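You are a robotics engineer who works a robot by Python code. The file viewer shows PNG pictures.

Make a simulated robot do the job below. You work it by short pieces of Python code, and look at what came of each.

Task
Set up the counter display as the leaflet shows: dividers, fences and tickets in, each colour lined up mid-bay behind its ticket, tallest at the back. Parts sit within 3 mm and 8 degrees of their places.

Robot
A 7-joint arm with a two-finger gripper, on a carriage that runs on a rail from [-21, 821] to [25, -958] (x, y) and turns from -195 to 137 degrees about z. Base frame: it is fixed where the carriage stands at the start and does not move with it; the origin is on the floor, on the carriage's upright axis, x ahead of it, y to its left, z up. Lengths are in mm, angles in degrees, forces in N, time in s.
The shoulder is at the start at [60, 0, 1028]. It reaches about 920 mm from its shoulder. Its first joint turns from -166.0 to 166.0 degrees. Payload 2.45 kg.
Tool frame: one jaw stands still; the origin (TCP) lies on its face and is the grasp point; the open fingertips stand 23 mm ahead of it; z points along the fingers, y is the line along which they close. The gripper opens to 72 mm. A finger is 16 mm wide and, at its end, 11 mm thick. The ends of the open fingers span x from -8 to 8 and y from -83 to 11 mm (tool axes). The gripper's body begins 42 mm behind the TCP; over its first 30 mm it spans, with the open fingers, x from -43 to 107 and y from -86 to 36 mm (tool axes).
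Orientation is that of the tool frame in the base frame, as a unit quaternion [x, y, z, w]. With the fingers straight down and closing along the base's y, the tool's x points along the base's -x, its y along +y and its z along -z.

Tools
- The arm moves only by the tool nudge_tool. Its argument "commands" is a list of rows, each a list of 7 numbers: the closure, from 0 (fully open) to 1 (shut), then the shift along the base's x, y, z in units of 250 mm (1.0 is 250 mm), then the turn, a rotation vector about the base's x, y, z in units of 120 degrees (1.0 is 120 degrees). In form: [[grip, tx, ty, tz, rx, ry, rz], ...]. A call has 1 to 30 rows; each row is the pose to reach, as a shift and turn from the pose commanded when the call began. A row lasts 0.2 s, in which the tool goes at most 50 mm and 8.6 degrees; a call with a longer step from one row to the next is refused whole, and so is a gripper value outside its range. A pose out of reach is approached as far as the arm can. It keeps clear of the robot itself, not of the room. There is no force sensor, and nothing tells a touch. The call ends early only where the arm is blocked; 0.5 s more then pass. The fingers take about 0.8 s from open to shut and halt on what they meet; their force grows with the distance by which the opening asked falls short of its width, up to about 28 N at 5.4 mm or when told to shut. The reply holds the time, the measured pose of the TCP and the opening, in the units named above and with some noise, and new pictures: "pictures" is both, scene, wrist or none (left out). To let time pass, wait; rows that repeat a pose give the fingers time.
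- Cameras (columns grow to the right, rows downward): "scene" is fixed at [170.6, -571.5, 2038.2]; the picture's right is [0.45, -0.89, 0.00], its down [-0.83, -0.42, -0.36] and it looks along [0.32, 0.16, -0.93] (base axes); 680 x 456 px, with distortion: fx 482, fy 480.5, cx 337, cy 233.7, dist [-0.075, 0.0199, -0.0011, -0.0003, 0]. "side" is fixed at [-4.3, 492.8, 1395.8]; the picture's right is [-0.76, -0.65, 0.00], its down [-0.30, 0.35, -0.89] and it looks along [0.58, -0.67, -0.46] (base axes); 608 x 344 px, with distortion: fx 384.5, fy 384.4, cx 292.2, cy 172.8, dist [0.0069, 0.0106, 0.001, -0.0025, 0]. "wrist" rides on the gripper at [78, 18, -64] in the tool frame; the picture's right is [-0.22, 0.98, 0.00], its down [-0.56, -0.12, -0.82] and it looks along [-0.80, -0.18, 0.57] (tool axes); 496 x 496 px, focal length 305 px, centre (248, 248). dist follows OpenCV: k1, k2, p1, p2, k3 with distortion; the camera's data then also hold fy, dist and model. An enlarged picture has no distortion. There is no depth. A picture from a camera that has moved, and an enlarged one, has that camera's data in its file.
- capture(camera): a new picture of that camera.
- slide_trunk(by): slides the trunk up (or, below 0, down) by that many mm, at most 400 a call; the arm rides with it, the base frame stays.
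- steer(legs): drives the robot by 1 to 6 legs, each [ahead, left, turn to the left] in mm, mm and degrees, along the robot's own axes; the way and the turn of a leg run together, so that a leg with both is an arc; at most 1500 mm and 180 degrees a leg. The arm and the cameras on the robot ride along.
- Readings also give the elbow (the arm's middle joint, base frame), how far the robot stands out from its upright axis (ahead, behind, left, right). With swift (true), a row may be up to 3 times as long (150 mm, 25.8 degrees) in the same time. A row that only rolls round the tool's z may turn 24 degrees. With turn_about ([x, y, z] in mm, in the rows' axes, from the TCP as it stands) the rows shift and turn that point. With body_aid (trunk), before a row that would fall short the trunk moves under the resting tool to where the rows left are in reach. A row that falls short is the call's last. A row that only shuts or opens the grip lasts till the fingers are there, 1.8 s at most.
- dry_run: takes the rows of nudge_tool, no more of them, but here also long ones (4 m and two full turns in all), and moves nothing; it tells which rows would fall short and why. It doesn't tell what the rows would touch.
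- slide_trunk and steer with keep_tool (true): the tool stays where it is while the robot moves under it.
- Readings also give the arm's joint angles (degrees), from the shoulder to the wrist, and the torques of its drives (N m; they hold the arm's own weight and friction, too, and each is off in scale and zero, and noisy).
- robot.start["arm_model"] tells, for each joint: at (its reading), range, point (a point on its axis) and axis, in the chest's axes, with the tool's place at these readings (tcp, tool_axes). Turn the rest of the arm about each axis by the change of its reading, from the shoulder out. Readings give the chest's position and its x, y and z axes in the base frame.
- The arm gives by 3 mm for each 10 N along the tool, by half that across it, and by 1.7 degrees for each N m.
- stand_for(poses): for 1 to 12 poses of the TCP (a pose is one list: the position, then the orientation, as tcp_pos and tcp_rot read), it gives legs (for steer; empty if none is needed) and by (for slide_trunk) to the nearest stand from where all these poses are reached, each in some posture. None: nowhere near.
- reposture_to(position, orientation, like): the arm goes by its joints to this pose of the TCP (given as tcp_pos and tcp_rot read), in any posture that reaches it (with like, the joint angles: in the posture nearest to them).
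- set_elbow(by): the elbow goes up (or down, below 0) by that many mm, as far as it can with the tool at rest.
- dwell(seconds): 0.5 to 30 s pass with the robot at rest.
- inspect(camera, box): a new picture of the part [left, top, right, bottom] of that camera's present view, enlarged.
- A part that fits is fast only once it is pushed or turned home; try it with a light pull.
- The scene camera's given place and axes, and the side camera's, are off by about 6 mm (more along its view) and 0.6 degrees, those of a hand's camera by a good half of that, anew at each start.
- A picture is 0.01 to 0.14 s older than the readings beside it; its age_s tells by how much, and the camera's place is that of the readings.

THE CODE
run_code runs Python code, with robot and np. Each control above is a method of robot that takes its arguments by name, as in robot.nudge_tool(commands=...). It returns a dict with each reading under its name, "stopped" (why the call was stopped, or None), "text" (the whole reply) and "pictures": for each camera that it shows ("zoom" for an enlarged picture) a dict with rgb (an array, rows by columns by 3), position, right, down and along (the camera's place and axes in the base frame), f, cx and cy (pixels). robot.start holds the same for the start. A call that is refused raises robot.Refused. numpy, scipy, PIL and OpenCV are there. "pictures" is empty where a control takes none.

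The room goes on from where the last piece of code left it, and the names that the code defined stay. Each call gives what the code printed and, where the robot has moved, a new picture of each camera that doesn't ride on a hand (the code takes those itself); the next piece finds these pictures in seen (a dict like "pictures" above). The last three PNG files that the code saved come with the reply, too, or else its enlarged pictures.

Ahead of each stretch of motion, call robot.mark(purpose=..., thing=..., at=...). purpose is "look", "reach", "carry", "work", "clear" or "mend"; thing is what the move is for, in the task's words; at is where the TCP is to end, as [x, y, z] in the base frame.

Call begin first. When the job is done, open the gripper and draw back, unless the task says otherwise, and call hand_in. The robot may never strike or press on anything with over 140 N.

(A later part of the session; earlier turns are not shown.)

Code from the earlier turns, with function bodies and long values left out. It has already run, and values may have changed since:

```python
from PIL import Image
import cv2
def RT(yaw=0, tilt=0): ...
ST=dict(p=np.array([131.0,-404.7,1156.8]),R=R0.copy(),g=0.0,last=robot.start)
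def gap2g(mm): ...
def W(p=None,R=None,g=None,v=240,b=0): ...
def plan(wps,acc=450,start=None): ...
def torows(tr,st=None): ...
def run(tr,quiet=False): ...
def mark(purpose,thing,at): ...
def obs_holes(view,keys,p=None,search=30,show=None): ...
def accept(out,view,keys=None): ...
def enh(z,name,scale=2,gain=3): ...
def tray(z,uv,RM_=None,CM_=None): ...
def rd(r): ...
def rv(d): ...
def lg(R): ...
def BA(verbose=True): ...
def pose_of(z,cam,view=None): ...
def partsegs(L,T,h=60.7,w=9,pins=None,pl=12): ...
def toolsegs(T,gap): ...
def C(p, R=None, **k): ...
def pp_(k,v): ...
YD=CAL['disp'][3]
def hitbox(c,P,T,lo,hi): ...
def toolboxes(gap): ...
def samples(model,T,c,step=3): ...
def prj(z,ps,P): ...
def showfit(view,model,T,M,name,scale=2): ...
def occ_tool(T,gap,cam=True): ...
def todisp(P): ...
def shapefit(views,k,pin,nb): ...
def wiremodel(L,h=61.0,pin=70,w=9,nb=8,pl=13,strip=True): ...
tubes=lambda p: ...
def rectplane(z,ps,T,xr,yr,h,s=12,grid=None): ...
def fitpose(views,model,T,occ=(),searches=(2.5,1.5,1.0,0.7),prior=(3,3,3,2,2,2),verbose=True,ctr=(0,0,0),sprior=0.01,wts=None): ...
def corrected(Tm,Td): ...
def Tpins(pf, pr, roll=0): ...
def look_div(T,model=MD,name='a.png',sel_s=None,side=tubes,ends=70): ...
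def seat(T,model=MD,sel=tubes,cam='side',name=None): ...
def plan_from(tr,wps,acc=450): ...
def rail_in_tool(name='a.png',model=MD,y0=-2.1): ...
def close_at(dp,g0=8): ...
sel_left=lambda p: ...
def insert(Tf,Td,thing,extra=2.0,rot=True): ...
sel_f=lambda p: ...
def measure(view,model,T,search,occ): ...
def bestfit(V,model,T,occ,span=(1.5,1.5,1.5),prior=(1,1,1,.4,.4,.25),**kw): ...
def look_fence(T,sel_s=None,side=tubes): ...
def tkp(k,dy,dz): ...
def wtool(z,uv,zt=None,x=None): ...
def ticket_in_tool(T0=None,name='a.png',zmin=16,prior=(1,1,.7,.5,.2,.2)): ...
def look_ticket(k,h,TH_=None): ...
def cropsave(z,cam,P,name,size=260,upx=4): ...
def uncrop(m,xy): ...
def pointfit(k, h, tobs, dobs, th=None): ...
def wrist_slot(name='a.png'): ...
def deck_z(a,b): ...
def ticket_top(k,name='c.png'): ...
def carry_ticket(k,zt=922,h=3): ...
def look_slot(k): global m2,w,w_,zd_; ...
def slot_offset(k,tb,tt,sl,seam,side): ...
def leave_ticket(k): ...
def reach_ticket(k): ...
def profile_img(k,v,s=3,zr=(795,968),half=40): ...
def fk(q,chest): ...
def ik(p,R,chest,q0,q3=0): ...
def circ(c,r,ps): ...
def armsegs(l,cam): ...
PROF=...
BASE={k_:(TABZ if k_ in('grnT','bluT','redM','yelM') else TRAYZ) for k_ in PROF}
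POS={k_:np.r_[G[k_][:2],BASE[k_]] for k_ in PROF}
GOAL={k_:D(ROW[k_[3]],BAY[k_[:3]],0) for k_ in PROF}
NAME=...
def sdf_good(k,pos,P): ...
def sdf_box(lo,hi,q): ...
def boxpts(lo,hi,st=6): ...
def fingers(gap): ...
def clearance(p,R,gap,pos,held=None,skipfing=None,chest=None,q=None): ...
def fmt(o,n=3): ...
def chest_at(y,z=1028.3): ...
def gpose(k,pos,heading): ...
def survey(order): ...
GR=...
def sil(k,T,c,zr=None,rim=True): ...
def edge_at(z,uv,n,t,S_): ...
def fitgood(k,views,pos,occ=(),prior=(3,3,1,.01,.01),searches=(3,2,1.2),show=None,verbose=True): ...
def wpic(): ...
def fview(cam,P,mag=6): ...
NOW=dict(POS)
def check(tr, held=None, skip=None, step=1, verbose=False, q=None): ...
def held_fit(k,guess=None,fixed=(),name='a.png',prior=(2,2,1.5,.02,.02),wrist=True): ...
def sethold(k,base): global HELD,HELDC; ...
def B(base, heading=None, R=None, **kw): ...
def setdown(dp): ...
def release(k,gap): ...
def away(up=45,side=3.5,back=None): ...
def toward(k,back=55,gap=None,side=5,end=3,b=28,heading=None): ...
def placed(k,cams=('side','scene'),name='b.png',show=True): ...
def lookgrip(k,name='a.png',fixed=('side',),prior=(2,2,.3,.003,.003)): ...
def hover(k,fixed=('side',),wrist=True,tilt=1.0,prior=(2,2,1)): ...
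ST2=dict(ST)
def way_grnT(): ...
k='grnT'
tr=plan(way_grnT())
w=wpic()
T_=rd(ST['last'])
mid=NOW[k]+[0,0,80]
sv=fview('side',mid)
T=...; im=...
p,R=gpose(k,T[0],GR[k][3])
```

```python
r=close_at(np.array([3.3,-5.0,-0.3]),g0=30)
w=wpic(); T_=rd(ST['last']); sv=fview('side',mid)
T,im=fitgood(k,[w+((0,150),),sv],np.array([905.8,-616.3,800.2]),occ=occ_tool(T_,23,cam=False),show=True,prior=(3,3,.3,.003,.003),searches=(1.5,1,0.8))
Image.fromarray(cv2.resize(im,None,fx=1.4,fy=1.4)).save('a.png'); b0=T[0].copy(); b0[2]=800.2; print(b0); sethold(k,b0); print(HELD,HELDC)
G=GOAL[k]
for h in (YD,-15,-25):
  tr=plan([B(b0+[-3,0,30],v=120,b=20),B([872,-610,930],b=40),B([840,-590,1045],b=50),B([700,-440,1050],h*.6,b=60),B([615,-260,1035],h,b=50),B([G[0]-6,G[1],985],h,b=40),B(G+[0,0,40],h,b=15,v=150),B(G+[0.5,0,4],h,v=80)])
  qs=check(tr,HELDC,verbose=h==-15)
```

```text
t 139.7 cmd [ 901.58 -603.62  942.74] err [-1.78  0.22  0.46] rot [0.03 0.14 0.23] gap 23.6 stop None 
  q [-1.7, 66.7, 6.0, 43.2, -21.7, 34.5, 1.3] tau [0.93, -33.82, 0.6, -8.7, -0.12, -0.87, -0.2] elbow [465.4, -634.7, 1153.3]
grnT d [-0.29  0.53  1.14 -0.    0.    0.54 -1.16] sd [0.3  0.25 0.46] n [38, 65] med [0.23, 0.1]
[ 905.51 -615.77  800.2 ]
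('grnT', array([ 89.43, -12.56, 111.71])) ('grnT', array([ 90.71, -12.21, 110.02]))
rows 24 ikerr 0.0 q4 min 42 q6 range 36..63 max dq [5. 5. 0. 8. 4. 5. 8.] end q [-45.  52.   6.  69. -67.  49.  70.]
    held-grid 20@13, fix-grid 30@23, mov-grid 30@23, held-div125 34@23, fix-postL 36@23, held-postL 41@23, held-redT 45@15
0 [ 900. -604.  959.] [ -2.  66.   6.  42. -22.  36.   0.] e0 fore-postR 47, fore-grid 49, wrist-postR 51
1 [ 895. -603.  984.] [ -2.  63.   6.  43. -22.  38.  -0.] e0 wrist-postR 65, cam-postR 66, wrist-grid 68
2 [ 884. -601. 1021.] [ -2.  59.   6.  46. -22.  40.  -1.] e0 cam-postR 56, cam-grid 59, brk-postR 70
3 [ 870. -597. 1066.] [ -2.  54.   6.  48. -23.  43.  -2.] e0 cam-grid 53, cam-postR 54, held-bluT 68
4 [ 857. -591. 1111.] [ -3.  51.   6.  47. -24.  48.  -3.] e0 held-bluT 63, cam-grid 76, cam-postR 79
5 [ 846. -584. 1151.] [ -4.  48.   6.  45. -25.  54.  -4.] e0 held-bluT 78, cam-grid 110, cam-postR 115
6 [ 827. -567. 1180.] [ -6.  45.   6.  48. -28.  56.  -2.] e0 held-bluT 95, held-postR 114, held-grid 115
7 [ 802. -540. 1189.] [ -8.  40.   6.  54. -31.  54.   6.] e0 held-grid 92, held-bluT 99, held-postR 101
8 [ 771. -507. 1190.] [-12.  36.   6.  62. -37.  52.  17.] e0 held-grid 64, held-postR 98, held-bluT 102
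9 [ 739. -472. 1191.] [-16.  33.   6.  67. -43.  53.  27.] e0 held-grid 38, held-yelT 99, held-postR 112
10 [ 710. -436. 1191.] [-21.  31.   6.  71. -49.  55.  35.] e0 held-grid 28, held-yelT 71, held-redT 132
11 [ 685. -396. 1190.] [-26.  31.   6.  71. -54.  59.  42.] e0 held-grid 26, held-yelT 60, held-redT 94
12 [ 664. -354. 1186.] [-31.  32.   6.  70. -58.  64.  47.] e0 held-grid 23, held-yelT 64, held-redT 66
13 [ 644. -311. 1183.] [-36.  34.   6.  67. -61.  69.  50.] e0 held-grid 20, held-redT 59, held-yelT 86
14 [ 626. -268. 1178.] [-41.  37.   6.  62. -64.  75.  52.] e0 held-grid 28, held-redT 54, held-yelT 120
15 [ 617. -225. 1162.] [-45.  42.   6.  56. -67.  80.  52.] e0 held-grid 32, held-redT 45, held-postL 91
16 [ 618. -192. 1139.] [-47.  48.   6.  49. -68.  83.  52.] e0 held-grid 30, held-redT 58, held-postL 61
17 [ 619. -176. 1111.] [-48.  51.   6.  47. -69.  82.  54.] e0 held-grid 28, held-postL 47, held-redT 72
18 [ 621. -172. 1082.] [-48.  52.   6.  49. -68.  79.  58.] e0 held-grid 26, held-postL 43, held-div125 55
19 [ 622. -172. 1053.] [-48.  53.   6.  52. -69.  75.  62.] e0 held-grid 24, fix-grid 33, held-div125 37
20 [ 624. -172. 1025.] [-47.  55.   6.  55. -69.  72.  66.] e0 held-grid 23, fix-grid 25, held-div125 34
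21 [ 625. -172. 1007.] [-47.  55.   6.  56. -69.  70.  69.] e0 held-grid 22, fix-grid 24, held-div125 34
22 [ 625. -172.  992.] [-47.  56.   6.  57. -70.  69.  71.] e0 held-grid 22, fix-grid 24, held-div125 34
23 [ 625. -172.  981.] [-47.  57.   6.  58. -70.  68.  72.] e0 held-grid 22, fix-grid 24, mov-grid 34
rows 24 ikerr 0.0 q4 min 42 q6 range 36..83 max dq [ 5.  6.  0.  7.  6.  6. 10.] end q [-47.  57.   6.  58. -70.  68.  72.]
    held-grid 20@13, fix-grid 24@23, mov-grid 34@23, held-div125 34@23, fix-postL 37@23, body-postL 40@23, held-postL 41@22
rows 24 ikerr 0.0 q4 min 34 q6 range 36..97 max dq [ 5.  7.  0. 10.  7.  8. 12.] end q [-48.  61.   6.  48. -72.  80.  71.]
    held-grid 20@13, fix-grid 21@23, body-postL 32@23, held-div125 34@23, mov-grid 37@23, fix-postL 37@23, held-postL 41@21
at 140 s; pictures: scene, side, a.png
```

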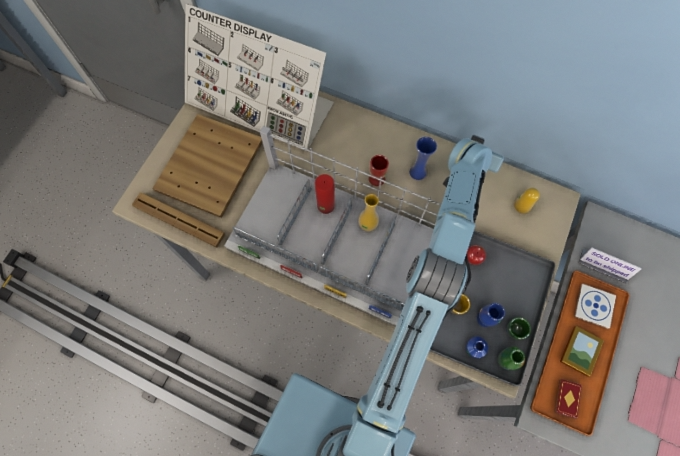

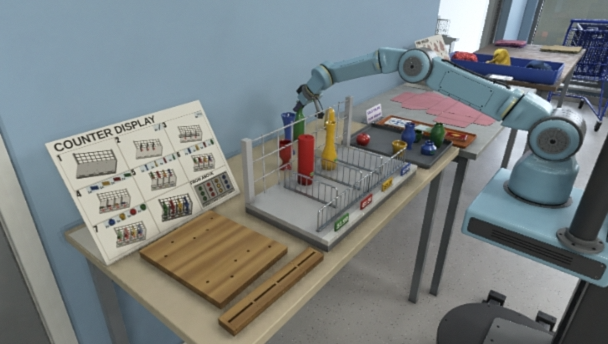

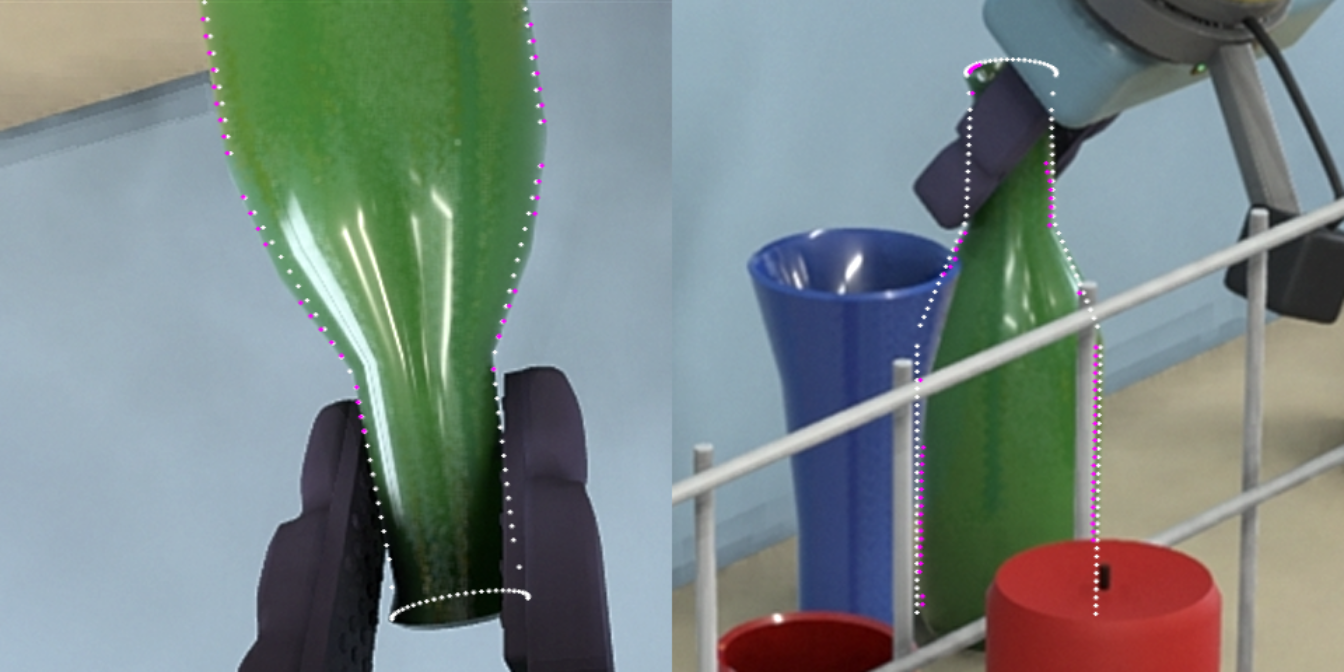

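```python
h=YD
wps=[B(b0+[-3,0,30],v=120,b=20),B([870,-610,930],b=40),B([836,-590,1052],b=50),B([690,-450,1056],h,b=60),B([605,-270,1040],h,b=50),B([G[0]-8,G[1],985],h,b=40),B(G+[0,0,40],h,b=15,v=150),B(G+[0.7,0,4],h,v=80)]
tr=plan(wps); qs=check(tr,HELDC); rr=robot.dry_run(commands=torows(tr)); print(rr['text'])
```

```text
rows 24 ikerr 0.0 q4 min 42 q6 range 37..63 max dq [5. 5. 0. 9. 5. 6. 7.] end q [-45.  52.   6.  69. -67.  49.  70.]
    held-grid 22@23, fix-grid 30@23, mov-grid 30@23, held-div125 34@23, fix-postL 35@23, held-postL 41@23, held-redT 45@15
every row is in reach
at 140 s; pictures: scene, side
```

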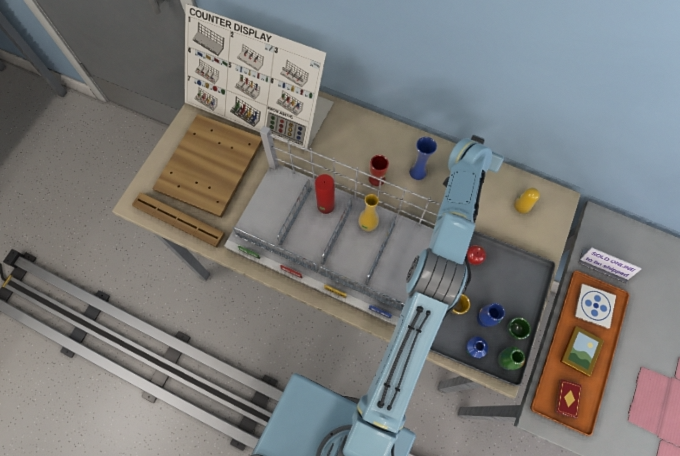

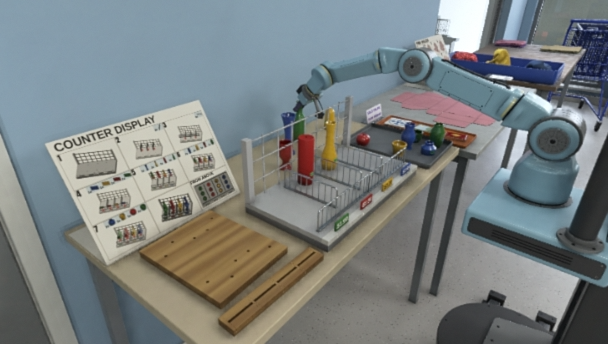

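```python
mark('carry',NAME[k],tr[-1][0]-[0,0,4]); r=run(tr)
def hover(k,fixed=('side',),wrist=True,tilt=1.0,prior=(2,2,1),searches=(2.5,1.5,1),zr=None,name='a.png'):
    T_=rd(ST['last']); g=T_[0]+T_[1]@HELD[1]; gap=ST['last']['finger_gap']; hh=PROF[k][-1][0]-BASE[k]
    print('kin',g-GOAL[k],' cmd',ST['p']+ST['R']@HELDC[1]-GOAL[k])
    views=([wpic()+((zr,) if zr else ())] if wrist else [])+[fview(c,g+[0,0,hh/2],6 if hh<120 or c=='scene' else 4.5) for c in fixed]
    for tl in (.01,tilt):
        T,im=fitgood(k,views,g,occ=occ_tool(T_,gap,cam=False),show=True,prior=prior+(tl,tl),searches=searches); print('   base - goal',T[0]-GOAL[k],'lean',lg(T[1])[:2])
    Image.fromarray(cv2.resize(im,None,fx=1.25,fy=1.25)).save(name); return T
T=hover(k,('side','scene'),zr=(0,150))
```

```text
t 145.0 cmd [ 621.48 -172.88  980.76] err [-2.68  0.28  0.24] rot [ 0.06 -0.11 -0.07] gap 23.4 stop None 
  q [-52.8, 51.6, -8.7, 69.6, -50.7, 42.3, 64.8] tau [0.72, -30.86, -1.5, -9.38, -0.43, -0.25, -0.28] elbow [286.3, -386.5, 1249.3]
kin [0.37 0.12 3.8 ]  cmd [0.7 0.  4. ]
grnT d [-2.63  0.29  3.31 -0.   -0.   -0.22 -0.41 -0.24] sd [0.32 0.22 0.69] n [49, 77, 6] med [0.17, 0.29, 0.06]
   base - goal [-2.26  0.42  7.11] lean [-0. -0.]
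grnT d [-2.11  0.01  3.32 -0.22 -0.47 -0.24 -0.39  0.21] sd [0.7  0.69 0.71] n [49, 78, 7] med [0.17, 0.2, 0.06]
   base - goal [-1.75  0.14  7.11] lean [-0.22 -0.47]
at 145 s; pictures: scene, side, a.png
```

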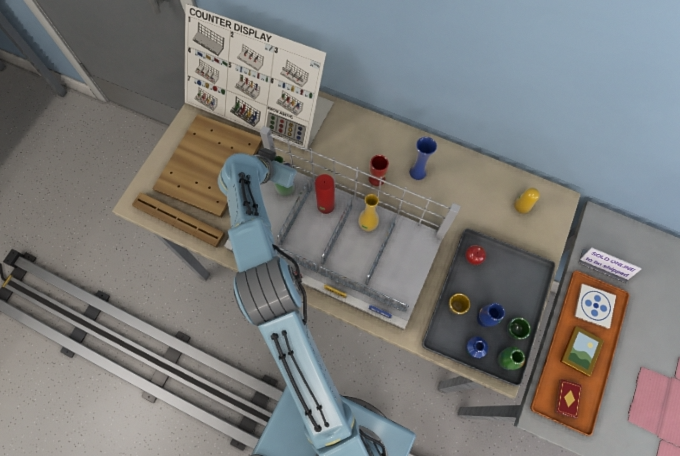

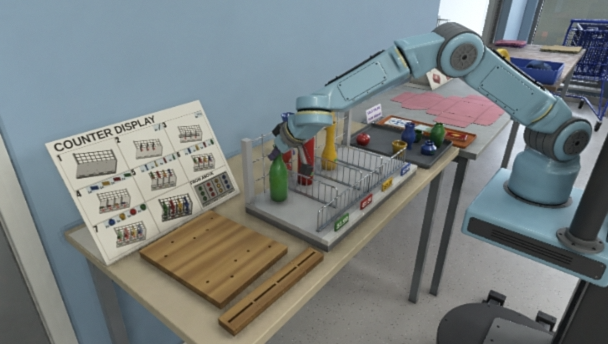

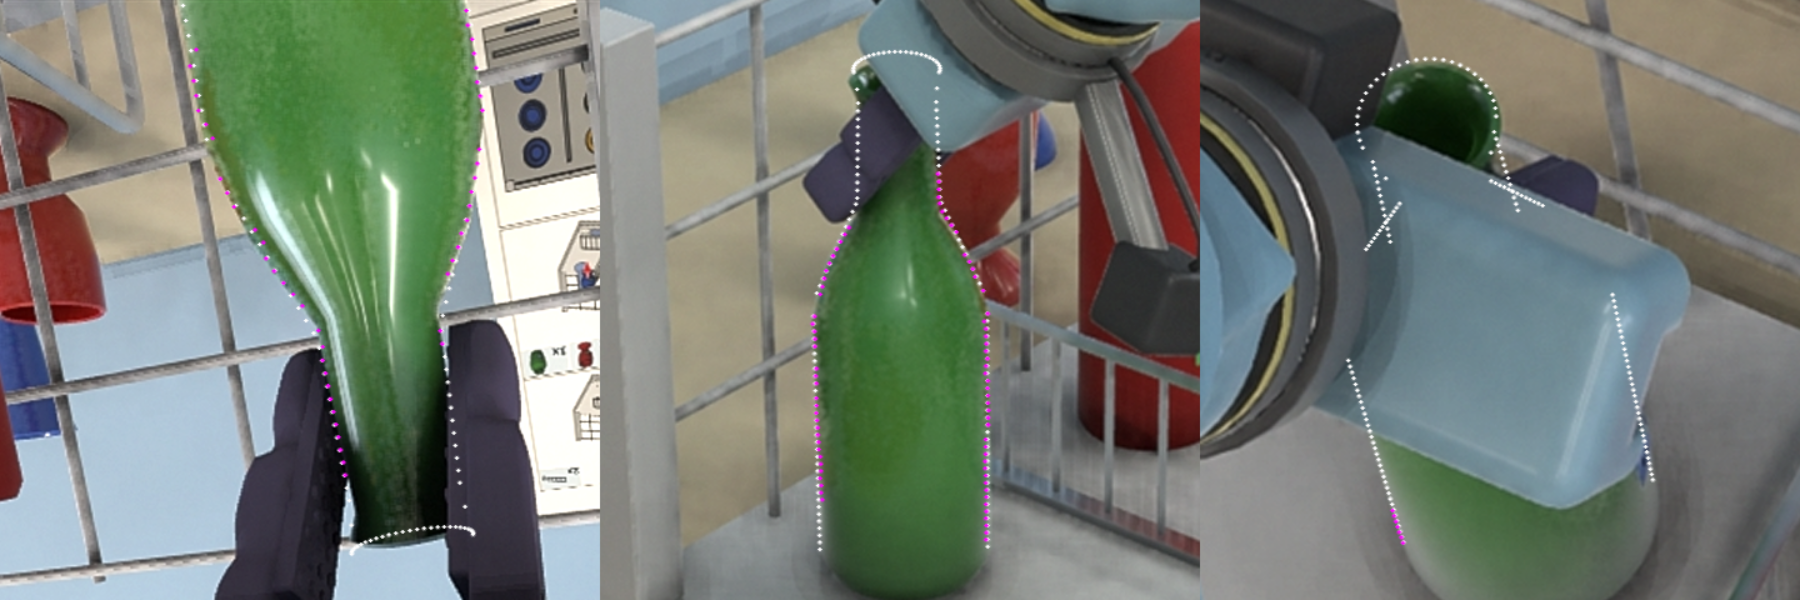

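```python
r=setdown([2.2,-0.2,-5.0])
T=hover(k,('side','scene'),zr=(0,150),prior=(2,2,.1))
```

```text
t 145.5 cmd [ 623.68 -173.08  975.76] err [-2.48  0.18  2.14] rot [ 0.06 -0.11 -0.07] gap 23.4 stop None 
  q [-52.6, 52.1, -8.8, 69.3, -50.7, 42.0, 64.9] tau [0.08, -28.19, -1.52, -7.41, -0.37, -0.27, -0.12] elbow [290.2, -382.2, 1248.2]
kin [ 2.77 -0.18  0.7 ]  cmd [ 2.9 -0.2 -1. ]
grnT d [-2.97  0.27  0.02 -0.    0.   -0.09 -0.27 -0.26] sd [0.33 0.25 0.12] n [43, 66, 7] med [0.26, 0.22, 0.08]
   base - goal [-0.21  0.09  0.71] lean [-0.  0.]
grnT d [-1.42 -1.44  0.02 -1.1  -1.05  0.24 -0.28  1.69] sd [1.02 0.95 0.12] n [49, 66, 9] med [0.16, 0.22, 0.07]
   base - goal [ 1.35 -1.62  0.72] lean [-1.1  -1.05]
at 146 s; pictures: scene, side, a.png
```

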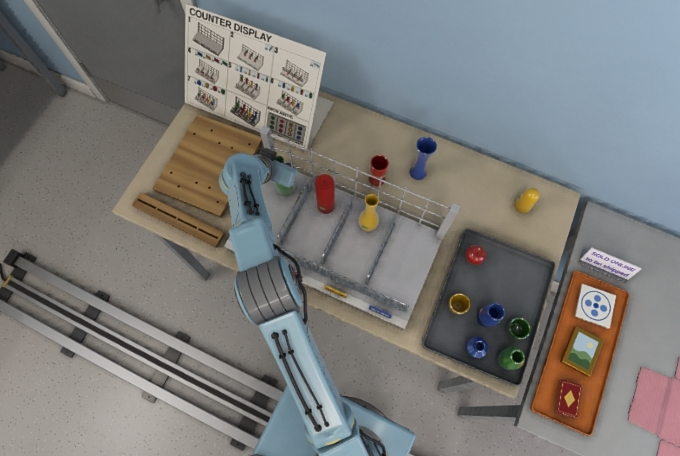

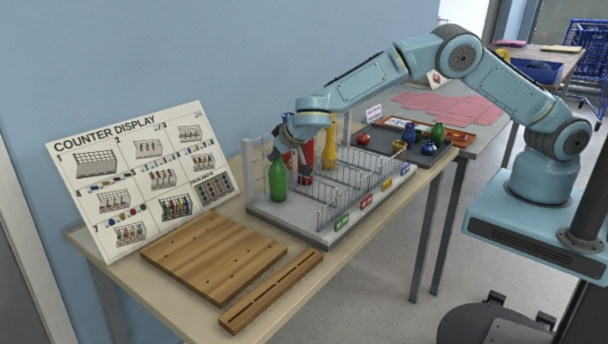

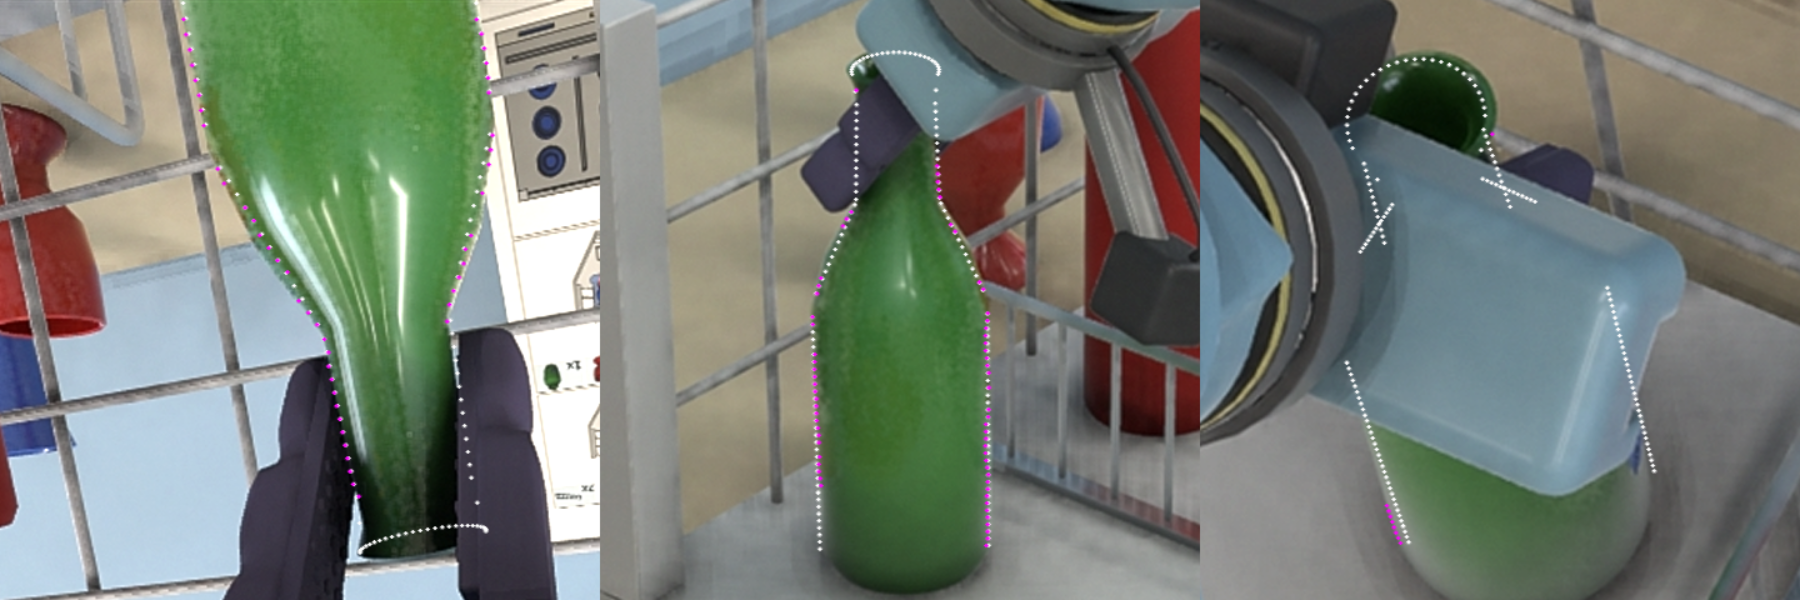

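```python
NOW[k]=GOAL[k].copy(); ST2=dict(ST); ST2['g']=gap2g(40)
def way_bluT(): return away(50,side=4)+[W([600,-210,1085],b=45),W([720,-360,1110],RT(6,33),gap2g(68),b=50),W([812,-462,1075],RT(8,31),b=35)]+toward('bluT',back=50,gap=68,side=6,end=3.5)
tr=plan(way_bluT(),start=ST2); qs=check(tr,verbose=True)
```

```text
0 [ 619. -169.  981.] [-53.  52.  -9.  68. -50.  43.  64.] e0 fix-grnT 4, mov-grnT 12, body-grnT 28
1 [ 604. -169.  998.] [-54.  50.  -9.  71. -51.  44.  64.] e0 fix-grnT 4, mov-grnT 11, fix-postL 46
2 [ 593. -175. 1023.] [-55.  46.  -9.  73. -51.  45.  63.] e0 fix-grnT 13, mov-grnT 24, fix-postL 58
3 [ 596. -190. 1051.] [-54.  43.  -9.  74. -50.  46.  60.] e0 fix-grnT 35, mov-grnT 50, mov-grid 59
4 [ 606. -215. 1079.] [-52.  40.  -9.  75. -47.  47.  54.] e0 fix-grnT 62, mov-grid 65, fix-grid 65
5 [ 628. -245. 1091.] [-48.  39.  -9.  74. -42.  46.  46.] e0 mov-grid 60, fix-grid 60, fix-grnT 82
6 [ 656. -280. 1097.] [-43.  38.  -9.  73. -35.  46.  36.] e0 mov-grid 53, fix-grid 54, mov-redT 95
7 [ 685. -316. 1103.] [-38.  39.  -9.  70. -28.  47.  25.] e0 fix-grid 58, mov-grid 59, fix-redT 106
8 [ 714. -352. 1106.] [-33.  40.  -9.  67. -23.  49.  15.] e0 fix-grid 70, mov-grid 73, cam-grid 102
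9 [ 745. -387. 1100.] [-29.  43.  -9.  62. -18.  51.   6.] e0 cam-grid 83, fix-grid 84, mov-grid 89
10 [ 775. -420. 1089.] [-24.  46.  -9.  57. -14.  53.  -1.] e0 cam-grid 65, brk-grid 85, cam-yelT 97
11 [ 797. -445. 1079.] [-21.  49.  -9.  53. -12.  55.  -6.] e0 cam-grid 56, brk-grid 76, cam-yelT 92
12 [ 812. -460. 1057.] [-19.  52.  -9.  51. -10.  54.  -9.] e0 cam-grid 35, brk-grid 57, cam-yelT 78
13 [ 817. -463. 1023.] [-19.  54.  -9.  53.  -8.  50.  -8.] e0 cam-grid 3, brk-grid 32, fix-bluT 51
14 [ 823. -463.  995.] [-19.  57.  -9.  53.  -7.  47.  -7.] e0 cam-grid 3, brk-grid 22, fix-bluT 24
15 [ 831. -462.  977.] [-19.  59.  -9.  51.  -7.  46.  -7.] e0 fix-bluT 8, cam-grid 10, mov-bluT 12
16 [ 841. -462.  960.] [-18.  62.  -9.  47.  -7.  47.  -7.] e0 fix-bluT 4, mov-bluT 11, cam-grid 20
17 [ 847. -462.  950.] [-18.  64.  -9.  45.  -7.  48.  -8.] e0 fix-bluT 4, mov-bluT 11, cam-grid 26
rows 18 ikerr 0.0 q4 min 45 q6 range 43..55 max dq [ 5.  3.  0.  5.  7.  4. 11.] end q [-18.  64.  -9.  45.  -7.  48.  -8.]
    cam-grid 3@14, fix-bluT 4@17, fix-grnT 4@0, mov-bluT 11@16, mov-grnT 11@1, brk-grid 22@14, body-grnT 28@0
at 146 s; pictures: none, as the robot has not moved
```

```python
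def way_bluT():
    p,R=gpose('bluT',POS['bluT'],8); y_=R[:,1]
    return away(50,side=4)+[W([600,-210,1085],b=45),W([720,-360,1110],RT(6,33),gap2g(69),b=50),W([818,-456,1080],RT(8,31),b=30),W(p+6*y_+[-3,0,50],b=25,v=160),W(p+3.5*y_,v=100)]
tr=plan(way_bluT(),start=ST2); qs=check(tr,verbose=True); print(robot.dry_run(commands=torows(tr))['text'])
```

```text
0 [ 619. -169.  981.] [-53.  52.  -9.  69. -50.  43.  64.] e0 fix-grnT 4, mov-grnT 12, body-grnT 28
1 [ 604. -169.  999.] [-54.  49.  -9.  71. -51.  44.  64.] e0 fix-grnT 5, mov-grnT 11, fix-postL 46
2 [ 593. -176. 1024.] [-55.  46.  -9.  73. -51.  45.  63.] e0 fix-grnT 14, mov-grnT 25, fix-grid 58
3 [ 596. -192. 1053.] [-54.  43.  -9.  74. -49.  47.  59.] e0 fix-grnT 37, mov-grnT 52, mov-grid 59
4 [ 608. -217. 1080.] [-51.  40.  -9.  75. -46.  47.  53.] e0 fix-grnT 64, mov-grid 65, fix-grid 65
5 [ 630. -247. 1091.] [-47.  39.  -9.  74. -41.  46.  46.] e0 mov-grid 59, fix-grid 59, fix-grnT 84
6 [ 659. -284. 1097.] [-43.  38.  -9.  73. -34.  46.  35.] e0 mov-grid 53, fix-grid 54, fix-redT 96
7 [ 688. -320. 1103.] [-37.  39.  -9.  70. -28.  47.  24.] e0 fix-grid 60, mov-grid 60, body-grid 107
8 [ 719. -357. 1106.] [-33.  41.  -9.  66. -22.  50.  13.] e0 fix-grid 72, mov-grid 75, cam-grid 99
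9 [ 751. -391. 1100.] [-28.  44.  -9.  61. -18.  52.   5.] e0 cam-grid 80, fix-grid 89, mov-grid 94
10 [ 784. -422. 1091.] [-24.  48.  -9.  54. -14.  55.  -3.] e0 cam-grid 66, brk-grid 86, cam-yelT 99
11 [ 807. -445. 1082.] [-21.  52.  -9.  48. -13.  58.  -8.] e0 cam-grid 59, brk-grid 79, cam-yelT 97
12 [ 824. -457. 1059.] [-19.  55.  -9.  44. -11.  59. -10.] e0 cam-grid 38, brk-grid 64, mov-bluT 85
13 [ 834. -458. 1029.] [-18.  58.  -9.  43. -10.  56.  -9.] e0 cam-grid 16, brk-grid 49, mov-bluT 55
14 [ 841. -459. 1001.] [-18.  61.  -9.  43.  -9.  54.  -9.] e0 cam-grid 21, fix-bluT 28, mov-bluT 28
15 [ 844. -460.  982.] [-18.  62.  -9.  43.  -8.  52.  -8.] e0 fix-bluT 9, mov-bluT 13, cam-grid 24
16 [ 846. -461.  962.] [-18.  63.  -9.  44.  -7.  49.  -8.] e0 fix-bluT 4, mov-bluT 11, cam-grid 25
17 [ 847. -462.  950.] [-18.  64.  -9.  45.  -7.  48.  -8.] e0 fix-bluT 4, mov-bluT 12, cam-grid 26
rows 18 ikerr 0.0 q4 min 43 q6 range 43..59 max dq [ 5.  4.  0.  7.  7.  3. 11.] end q [-18.  64.  -9.  45.  -7.  48.  -8.]
    fix-bluT 4@17, fix-grnT 4@0, mov-grnT 11@1, mov-bluT 11@16, cam-grid 16@13, body-grnT 28@0, body-bluT 29@17
every row is in reach
at 146 s; pictures: scene, side
```

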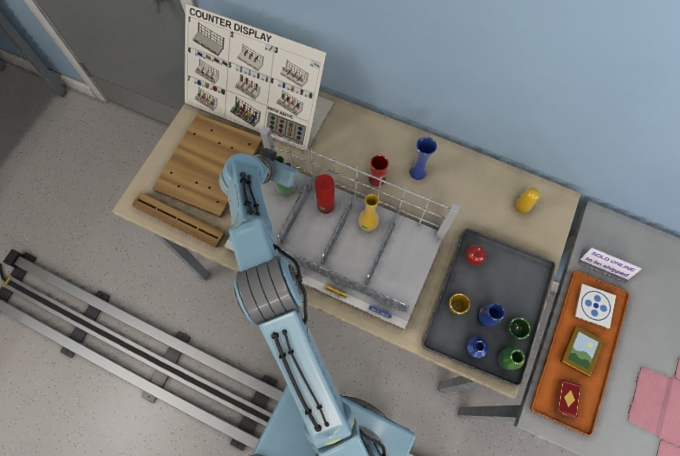

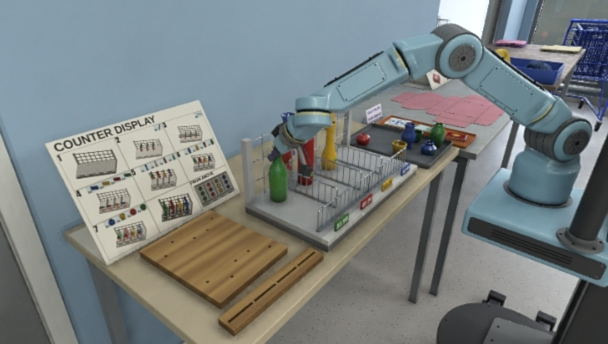

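```python
def way_bluT():
    p,R=gpose('bluT',POS['bluT']+[2.5,0,0],8); y_=R[:,1]
    return away(50,side=4)+[W([600,-210,1085],b=45),W([720,-360,1110],RT(6,33),gap2g(69),b=50),W([826,-456,1080],RT(8,31),b=28),W(p+5.5*y_+[-2,0,50],b=25,v=150),W(p+3*y_,v=100)]
r=release('grnT',40)
k='bluT'; tr=plan(way_bluT()); qs=check(tr); mark('reach',NAME[k],tr[-1][0]); r=run(tr)
placed('grnT')
dp,T=lookgrip(k)
```

```text
rows 19 ikerr 0.0 q4 min 40 q6 range 43..61 max dq [ 5.  4.  0.  8.  7.  4. 11.] end q [-18.  65.  -9.  43.  -7.  48.  -8.]
    fix-bluT 3@18, fix-grnT 4@0, mov-grnT 11@1, mov-bluT 12@17, cam-grid 20@14, body-grnT 27@0, body-bluT 28@18
t 150.6 cmd [ 849.1  -462.31  950.29] err [ 0.4  -0.89 -0.19] rot [-0.18  0.04 -0.07] gap 68.9 stop None 
  q [-11.3, 64.4, 9.7, 44.0, -30.6, 48.8, 2.8] tau [-0.04, -33.22, 1.16, -8.22, -0.12, -0.62, -0.11] elbow [450.6, -571.1, 1168.1]
grnT d [-0.85 -1.15  2.03  0.   -0.   -0.05  0.05] sd [0.13 0.13 0.59] n [114, 113] med [0.3, 0.27]
placed grnT off (a,b,h) [-0.88 -1.13  2.03]
bluT d [ 0.13 -0.34  0.97  0.   -0.   -0.56 -0.57] sd [0.41 0.31 0.19] n [99, 63] med [0.32, 0.28]
wanted - now (tool axes) [ 1.69 -2.08 -2.36]  base [-2.35 -2.42  1.16] from prior [ 2.26 -1.72 -1.57]
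at 151 s; pictures: scene, side, b.png, a.png
```

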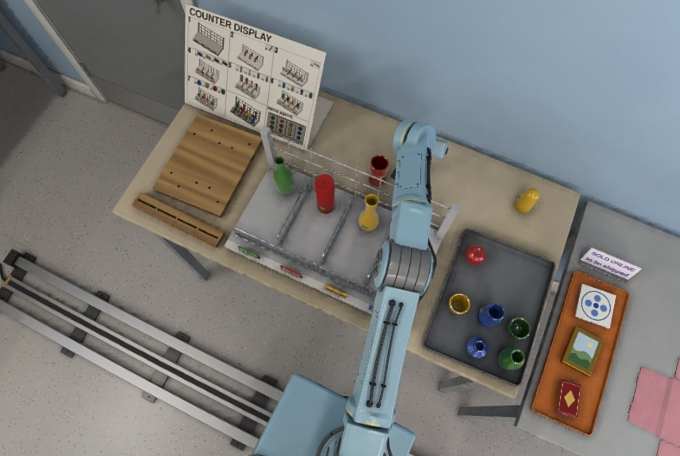

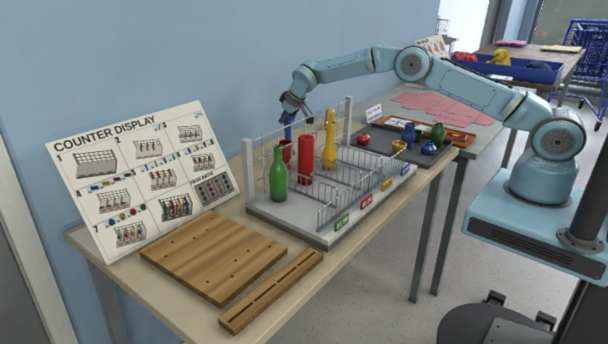

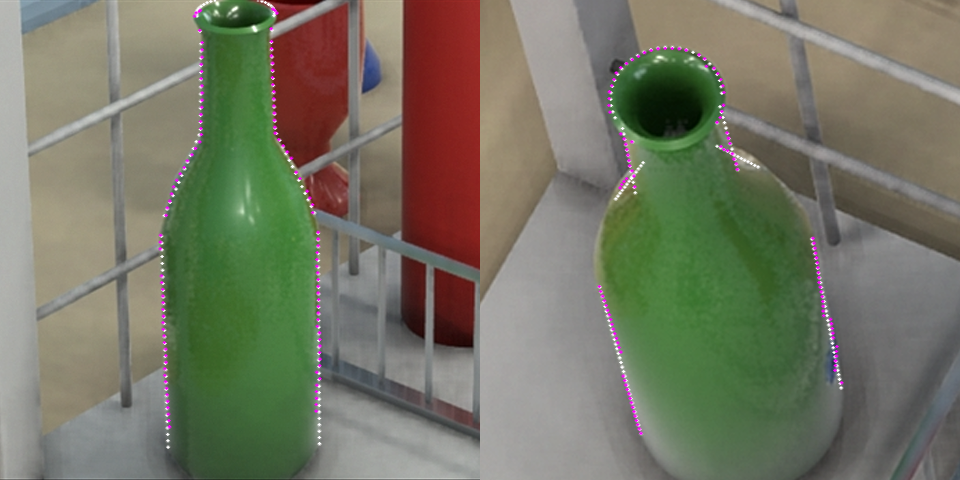

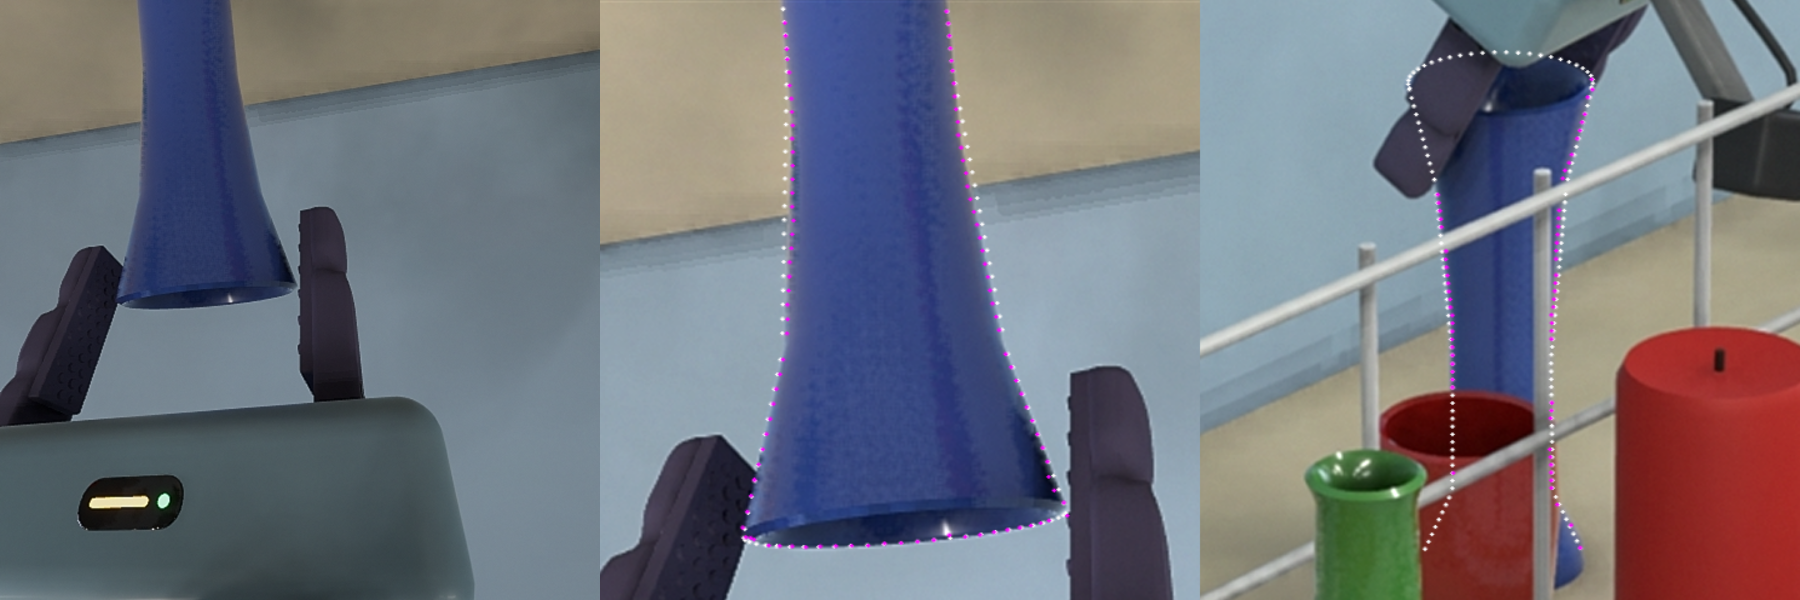

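```python
R=ST['R']; r=close_at(R@np.array([0.3,-2.9,0]),g0=59)
T=held_fit(k,NOW[k],('side',),prior=(2,2,.5,.01,.01)); b0=T[0].copy(); b0[2]=800.2; sethold(k,b0); print(HELD,HELDC)
G=GOAL[k]
for h in (-12,-20,-28):
  wps=[B(b0+[-2,0,70],v=130,b=25),B([822,-490,960],b=40),B([785,-495,1055],b=40),B([700,-520,1058],h*.5,b=50),B([610,-552,1050],h,b=35),B([G[0]-10,G[1]+2,970],h,b=40),B(G+[0,0,40],h,b=15,v=150),B(G+[1,0,4],h,v=80)]
  tr=plan(wps); qs=check(tr,HELDC,verbose=h==-20)
```

```text
t 151.7 cmd [ 849.25 -465.21  950.13] err [-0.55  0.81  1.47] rot [ 0.07 -0.27 -0.02] gap 50.5 stop None 
  q [-10.9, 64.0, 9.8, 44.8, -30.4, 48.1, 2.9] tau [-0.05, -30.36, 1.24, -7.67, -0.14, -0.4, -0.15] elbow [449.0, -572.2, 1173.7]
bluT d [-1.11  2.18  1.56 -0.   -0.   -0.72 -0.94] sd [0.46 0.27 0.2 ] n [90, 58] med [0.31, 0.45]
base [ 852.17 -489.18  801.76] lean [-0. -0.  0.] in tool [ 77.79 -25.09 128.05]
('bluT', array([ 78.6 , -25.1 , 129.39])) ('bluT', array([ 77.59, -24.14, 128.29]))
rows 21 ikerr 0.0 q4 min 39 q6 range 28..75 max dq [ 1.  7.  0. 13.  4.  5. 11.] end q [ -9.  32.  10. 106. -61.  28.  68.]
    fix-grid 20@20, held-grid 20@20, cam-grid 25@2, mov-postR 31@20, held-div-125 35@17, mov-grid 35@20, body-grid 38@20
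0 [ 849. -465.  966.] [-11.  64.  10.  43. -30.  51.   1.] e0 cam-grid 28, brk-grid 42, neck-grid 57
1 [ 848. -465.  991.] [-12.  63.  10.  41. -30.  55.  -1.] e0 cam-grid 27, brk-grid 43, cam-yelT 71
2 [ 846. -465. 1016.] [-12.  61.  10.  39. -31.  58.  -3.] e0 cam-grid 25, brk-grid 53, held-redM 68
3 [ 839. -465. 1046.] [-12.  59.  10.  39. -31.  61.  -4.] e0 cam-grid 31, brk-grid 64, held-redM 65
4 [ 826. -466. 1089.] [-12.  55.  10.  40. -32.  65.  -5.] e0 cam-grid 68, held-redM 72, brk-grid 92
5 [ 810. -467. 1132.] [-12.  51.  10.  39. -33.  70.  -7.] e0 held-grid 99, held-redM 101, cam-grid 110
6 [ 795. -469. 1172.] [-12.  48.  10.  39. -34.  74.  -9.] e0 held-grid 84, held-postR 131, held-redM 136
7 [ 773. -474. 1200.] [-12.  43.  10.  43. -36.  75.  -6.] e0 held-grid 67, held-postR 116, held-yelT 131
8 [ 744. -483. 1206.] [-12.  37.  10.  54. -38.  71.   5.] e0 held-grid 46, held-postR 96, held-yelT 115
9 [ 707. -496. 1207.] [-12.  31.  10.  66. -41.  68.  17.] e0 held-grid 36, held-postR 76, held-yelT 97
10 [ 667. -511. 1204.] [-12.  24.  10.  77. -43.  65.  27.] e0 held-grid 33, held-postR 64, held-yelT 90
11 [ 639. -522. 1200.] [-12.  20.  10.  84. -45.  63.  33.] e0 held-grid 40, held-postR 64, held-yelT 91
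12 [ 624. -530. 1179.] [-11.  19.  10.  90. -45.  59.  39.] e0 held-grid 44, held-postR 60, held-yelT 87
13 [ 628. -533. 1149.] [-11.  20.  10.  93. -46.  54.  43.] e0 held-grid 39, held-postR 55, held-yelT 81
14 [ 634. -535. 1115.] [-11.  22.  10.  96. -48.  49.  48.] e0 held-grid 34, held-postR 50, held-div-125 75
15 [ 637. -536. 1087.] [-11.  24.  10.  98. -50.  45.  53.] e0 held-grid 30, held-postR 47, held-div-125 52
16 [ 640. -537. 1058.] [-10.  27.  10. 100. -53.  41.  58.] e0 held-grid 27, fix-grid 29, held-div-125 36
17 [ 643. -537. 1031.] [-10.  29.  10. 101. -56.  38.  64.] e0 fix-grid 18, held-grid 24, held-div-125 35
18 [ 644. -537. 1014.] [-10.  30.  10. 102. -59.  37.  67.] e0 fix-grid 16, held-grid 21, held-div-125 35
19 [ 644. -537.  999.] [-10.  32.  10. 103. -61.  35.  71.] e0 fix-grid 16, held-grid 21, held-div-125 35
20 [ 645. -537.  988.] [-10.  33.  10. 103. -63.  34.  74.] e0 fix-grid 16, held-grid 20, body-grid 31
rows 21 ikerr 0.0 q4 min 39 q6 range 34..75 max dq [ 0.  6.  0. 12.  3.  5. 12.] end q [-10.  33.  10. 103. -63.  34.  74.]
    fix-grid 16@20, held-grid 20@20, cam-grid 25@2, body-grid 31@20, held-div-125 35@17, mov-postR 36@20, box-grid 39@20
rows 21 ikerr 0.0 q4 min 38 q6 range 40..75 max dq [ 0.  6.  0. 10.  4.  5. 12.] end q [-11.  34.  10. 101. -64.  40.  78.]
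    fix-grid 12@20, held-grid 20@20, body-grid 24@20, cam-grid 25@2, held-div-125 35@17, box-grid 36@20, held-postR 39@20
at 152 s; pictures: scene, side, a.png
```

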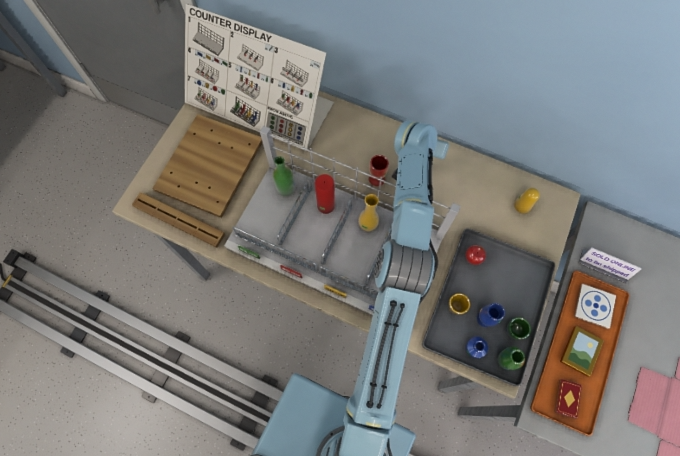

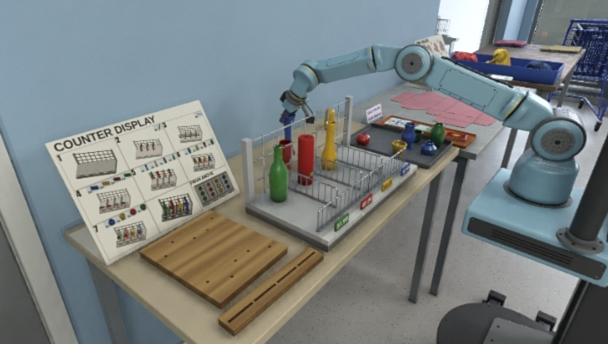

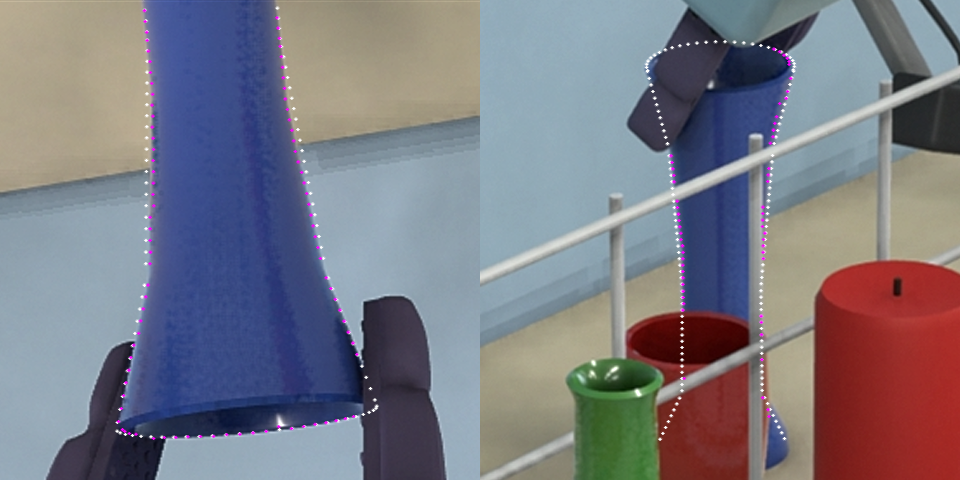

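```python
h=-12
wps=[B(b0+[-1,0,75],v=130,b=25),B([822,-490,965],b=40),B([785,-495,1055],b=40),B([700,-520,1058],h*.5,b=50),B([610,-552,1050],h,b=35),B([G[0]-10,G[1]+2,970],h,b=40),B(G+[0,0,40],h,b=15,v=150),B(G+[1,0,4.5],h,v=80)]
tr=plan(wps); qs=check(tr,HELDC); t_=robot.dry_run(commands=torows(tr))['text']; print(t_)
if 'every row' in t_:
    mark('carry',NAME[k],tr[-1][0]-[0,0,4]); r=run(tr); T=hover(k,('side',),tilt=1.5)
```

```text
rows 21 ikerr 0.0 q4 min 37 q6 range 28..75 max dq [ 1.  7.  0. 13.  4.  5. 11.] end q [ -9.  32.  10. 106. -61.  28.  67.]
    fix-grid 20@20, held-grid 20@20, cam-grid 27@2, mov-postR 31@20, held-div-125 35@17, mov-grid 35@20, body-grid 38@20
every row is in reach
t 156.3 cmd [ 641.48 -536.33  988.66] err [-2.68  0.73 -0.06] rot [-0.15 -0.13  0.05] gap 50.5 stop None 
  q [-21.5, 31.1, -7.4, 106.2, -40.7, 21.3, 54.3] tau [0.11, -22.82, -1.06, -7.56, -0.29, -0.19, -0.19] elbow [305.6, -570.9, 1353.9]
kin [-1.81 -0.56  3.04]  cmd [1.  0.  4.5]
bluT d [ 1.13 -0.53  1.54  0.   -0.   -0.66 -1.17] sd [0.36 0.39 0.23] n [88, 84] med [0.25, 0.3]
   base - goal [-0.68 -1.09  4.59] lean [ 0. -0.]
bluT d [ 0.81 -1.4   1.55 -0.47  0.24 -0.57 -0.65] sd [0.87 1.16 0.27] n [88, 83] med [0.27, 0.36]
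   base - goal [-1.   -1.96  4.6 ] lean [-0.47  0.24]
at 156 s; pictures: scene, side, a.png
```

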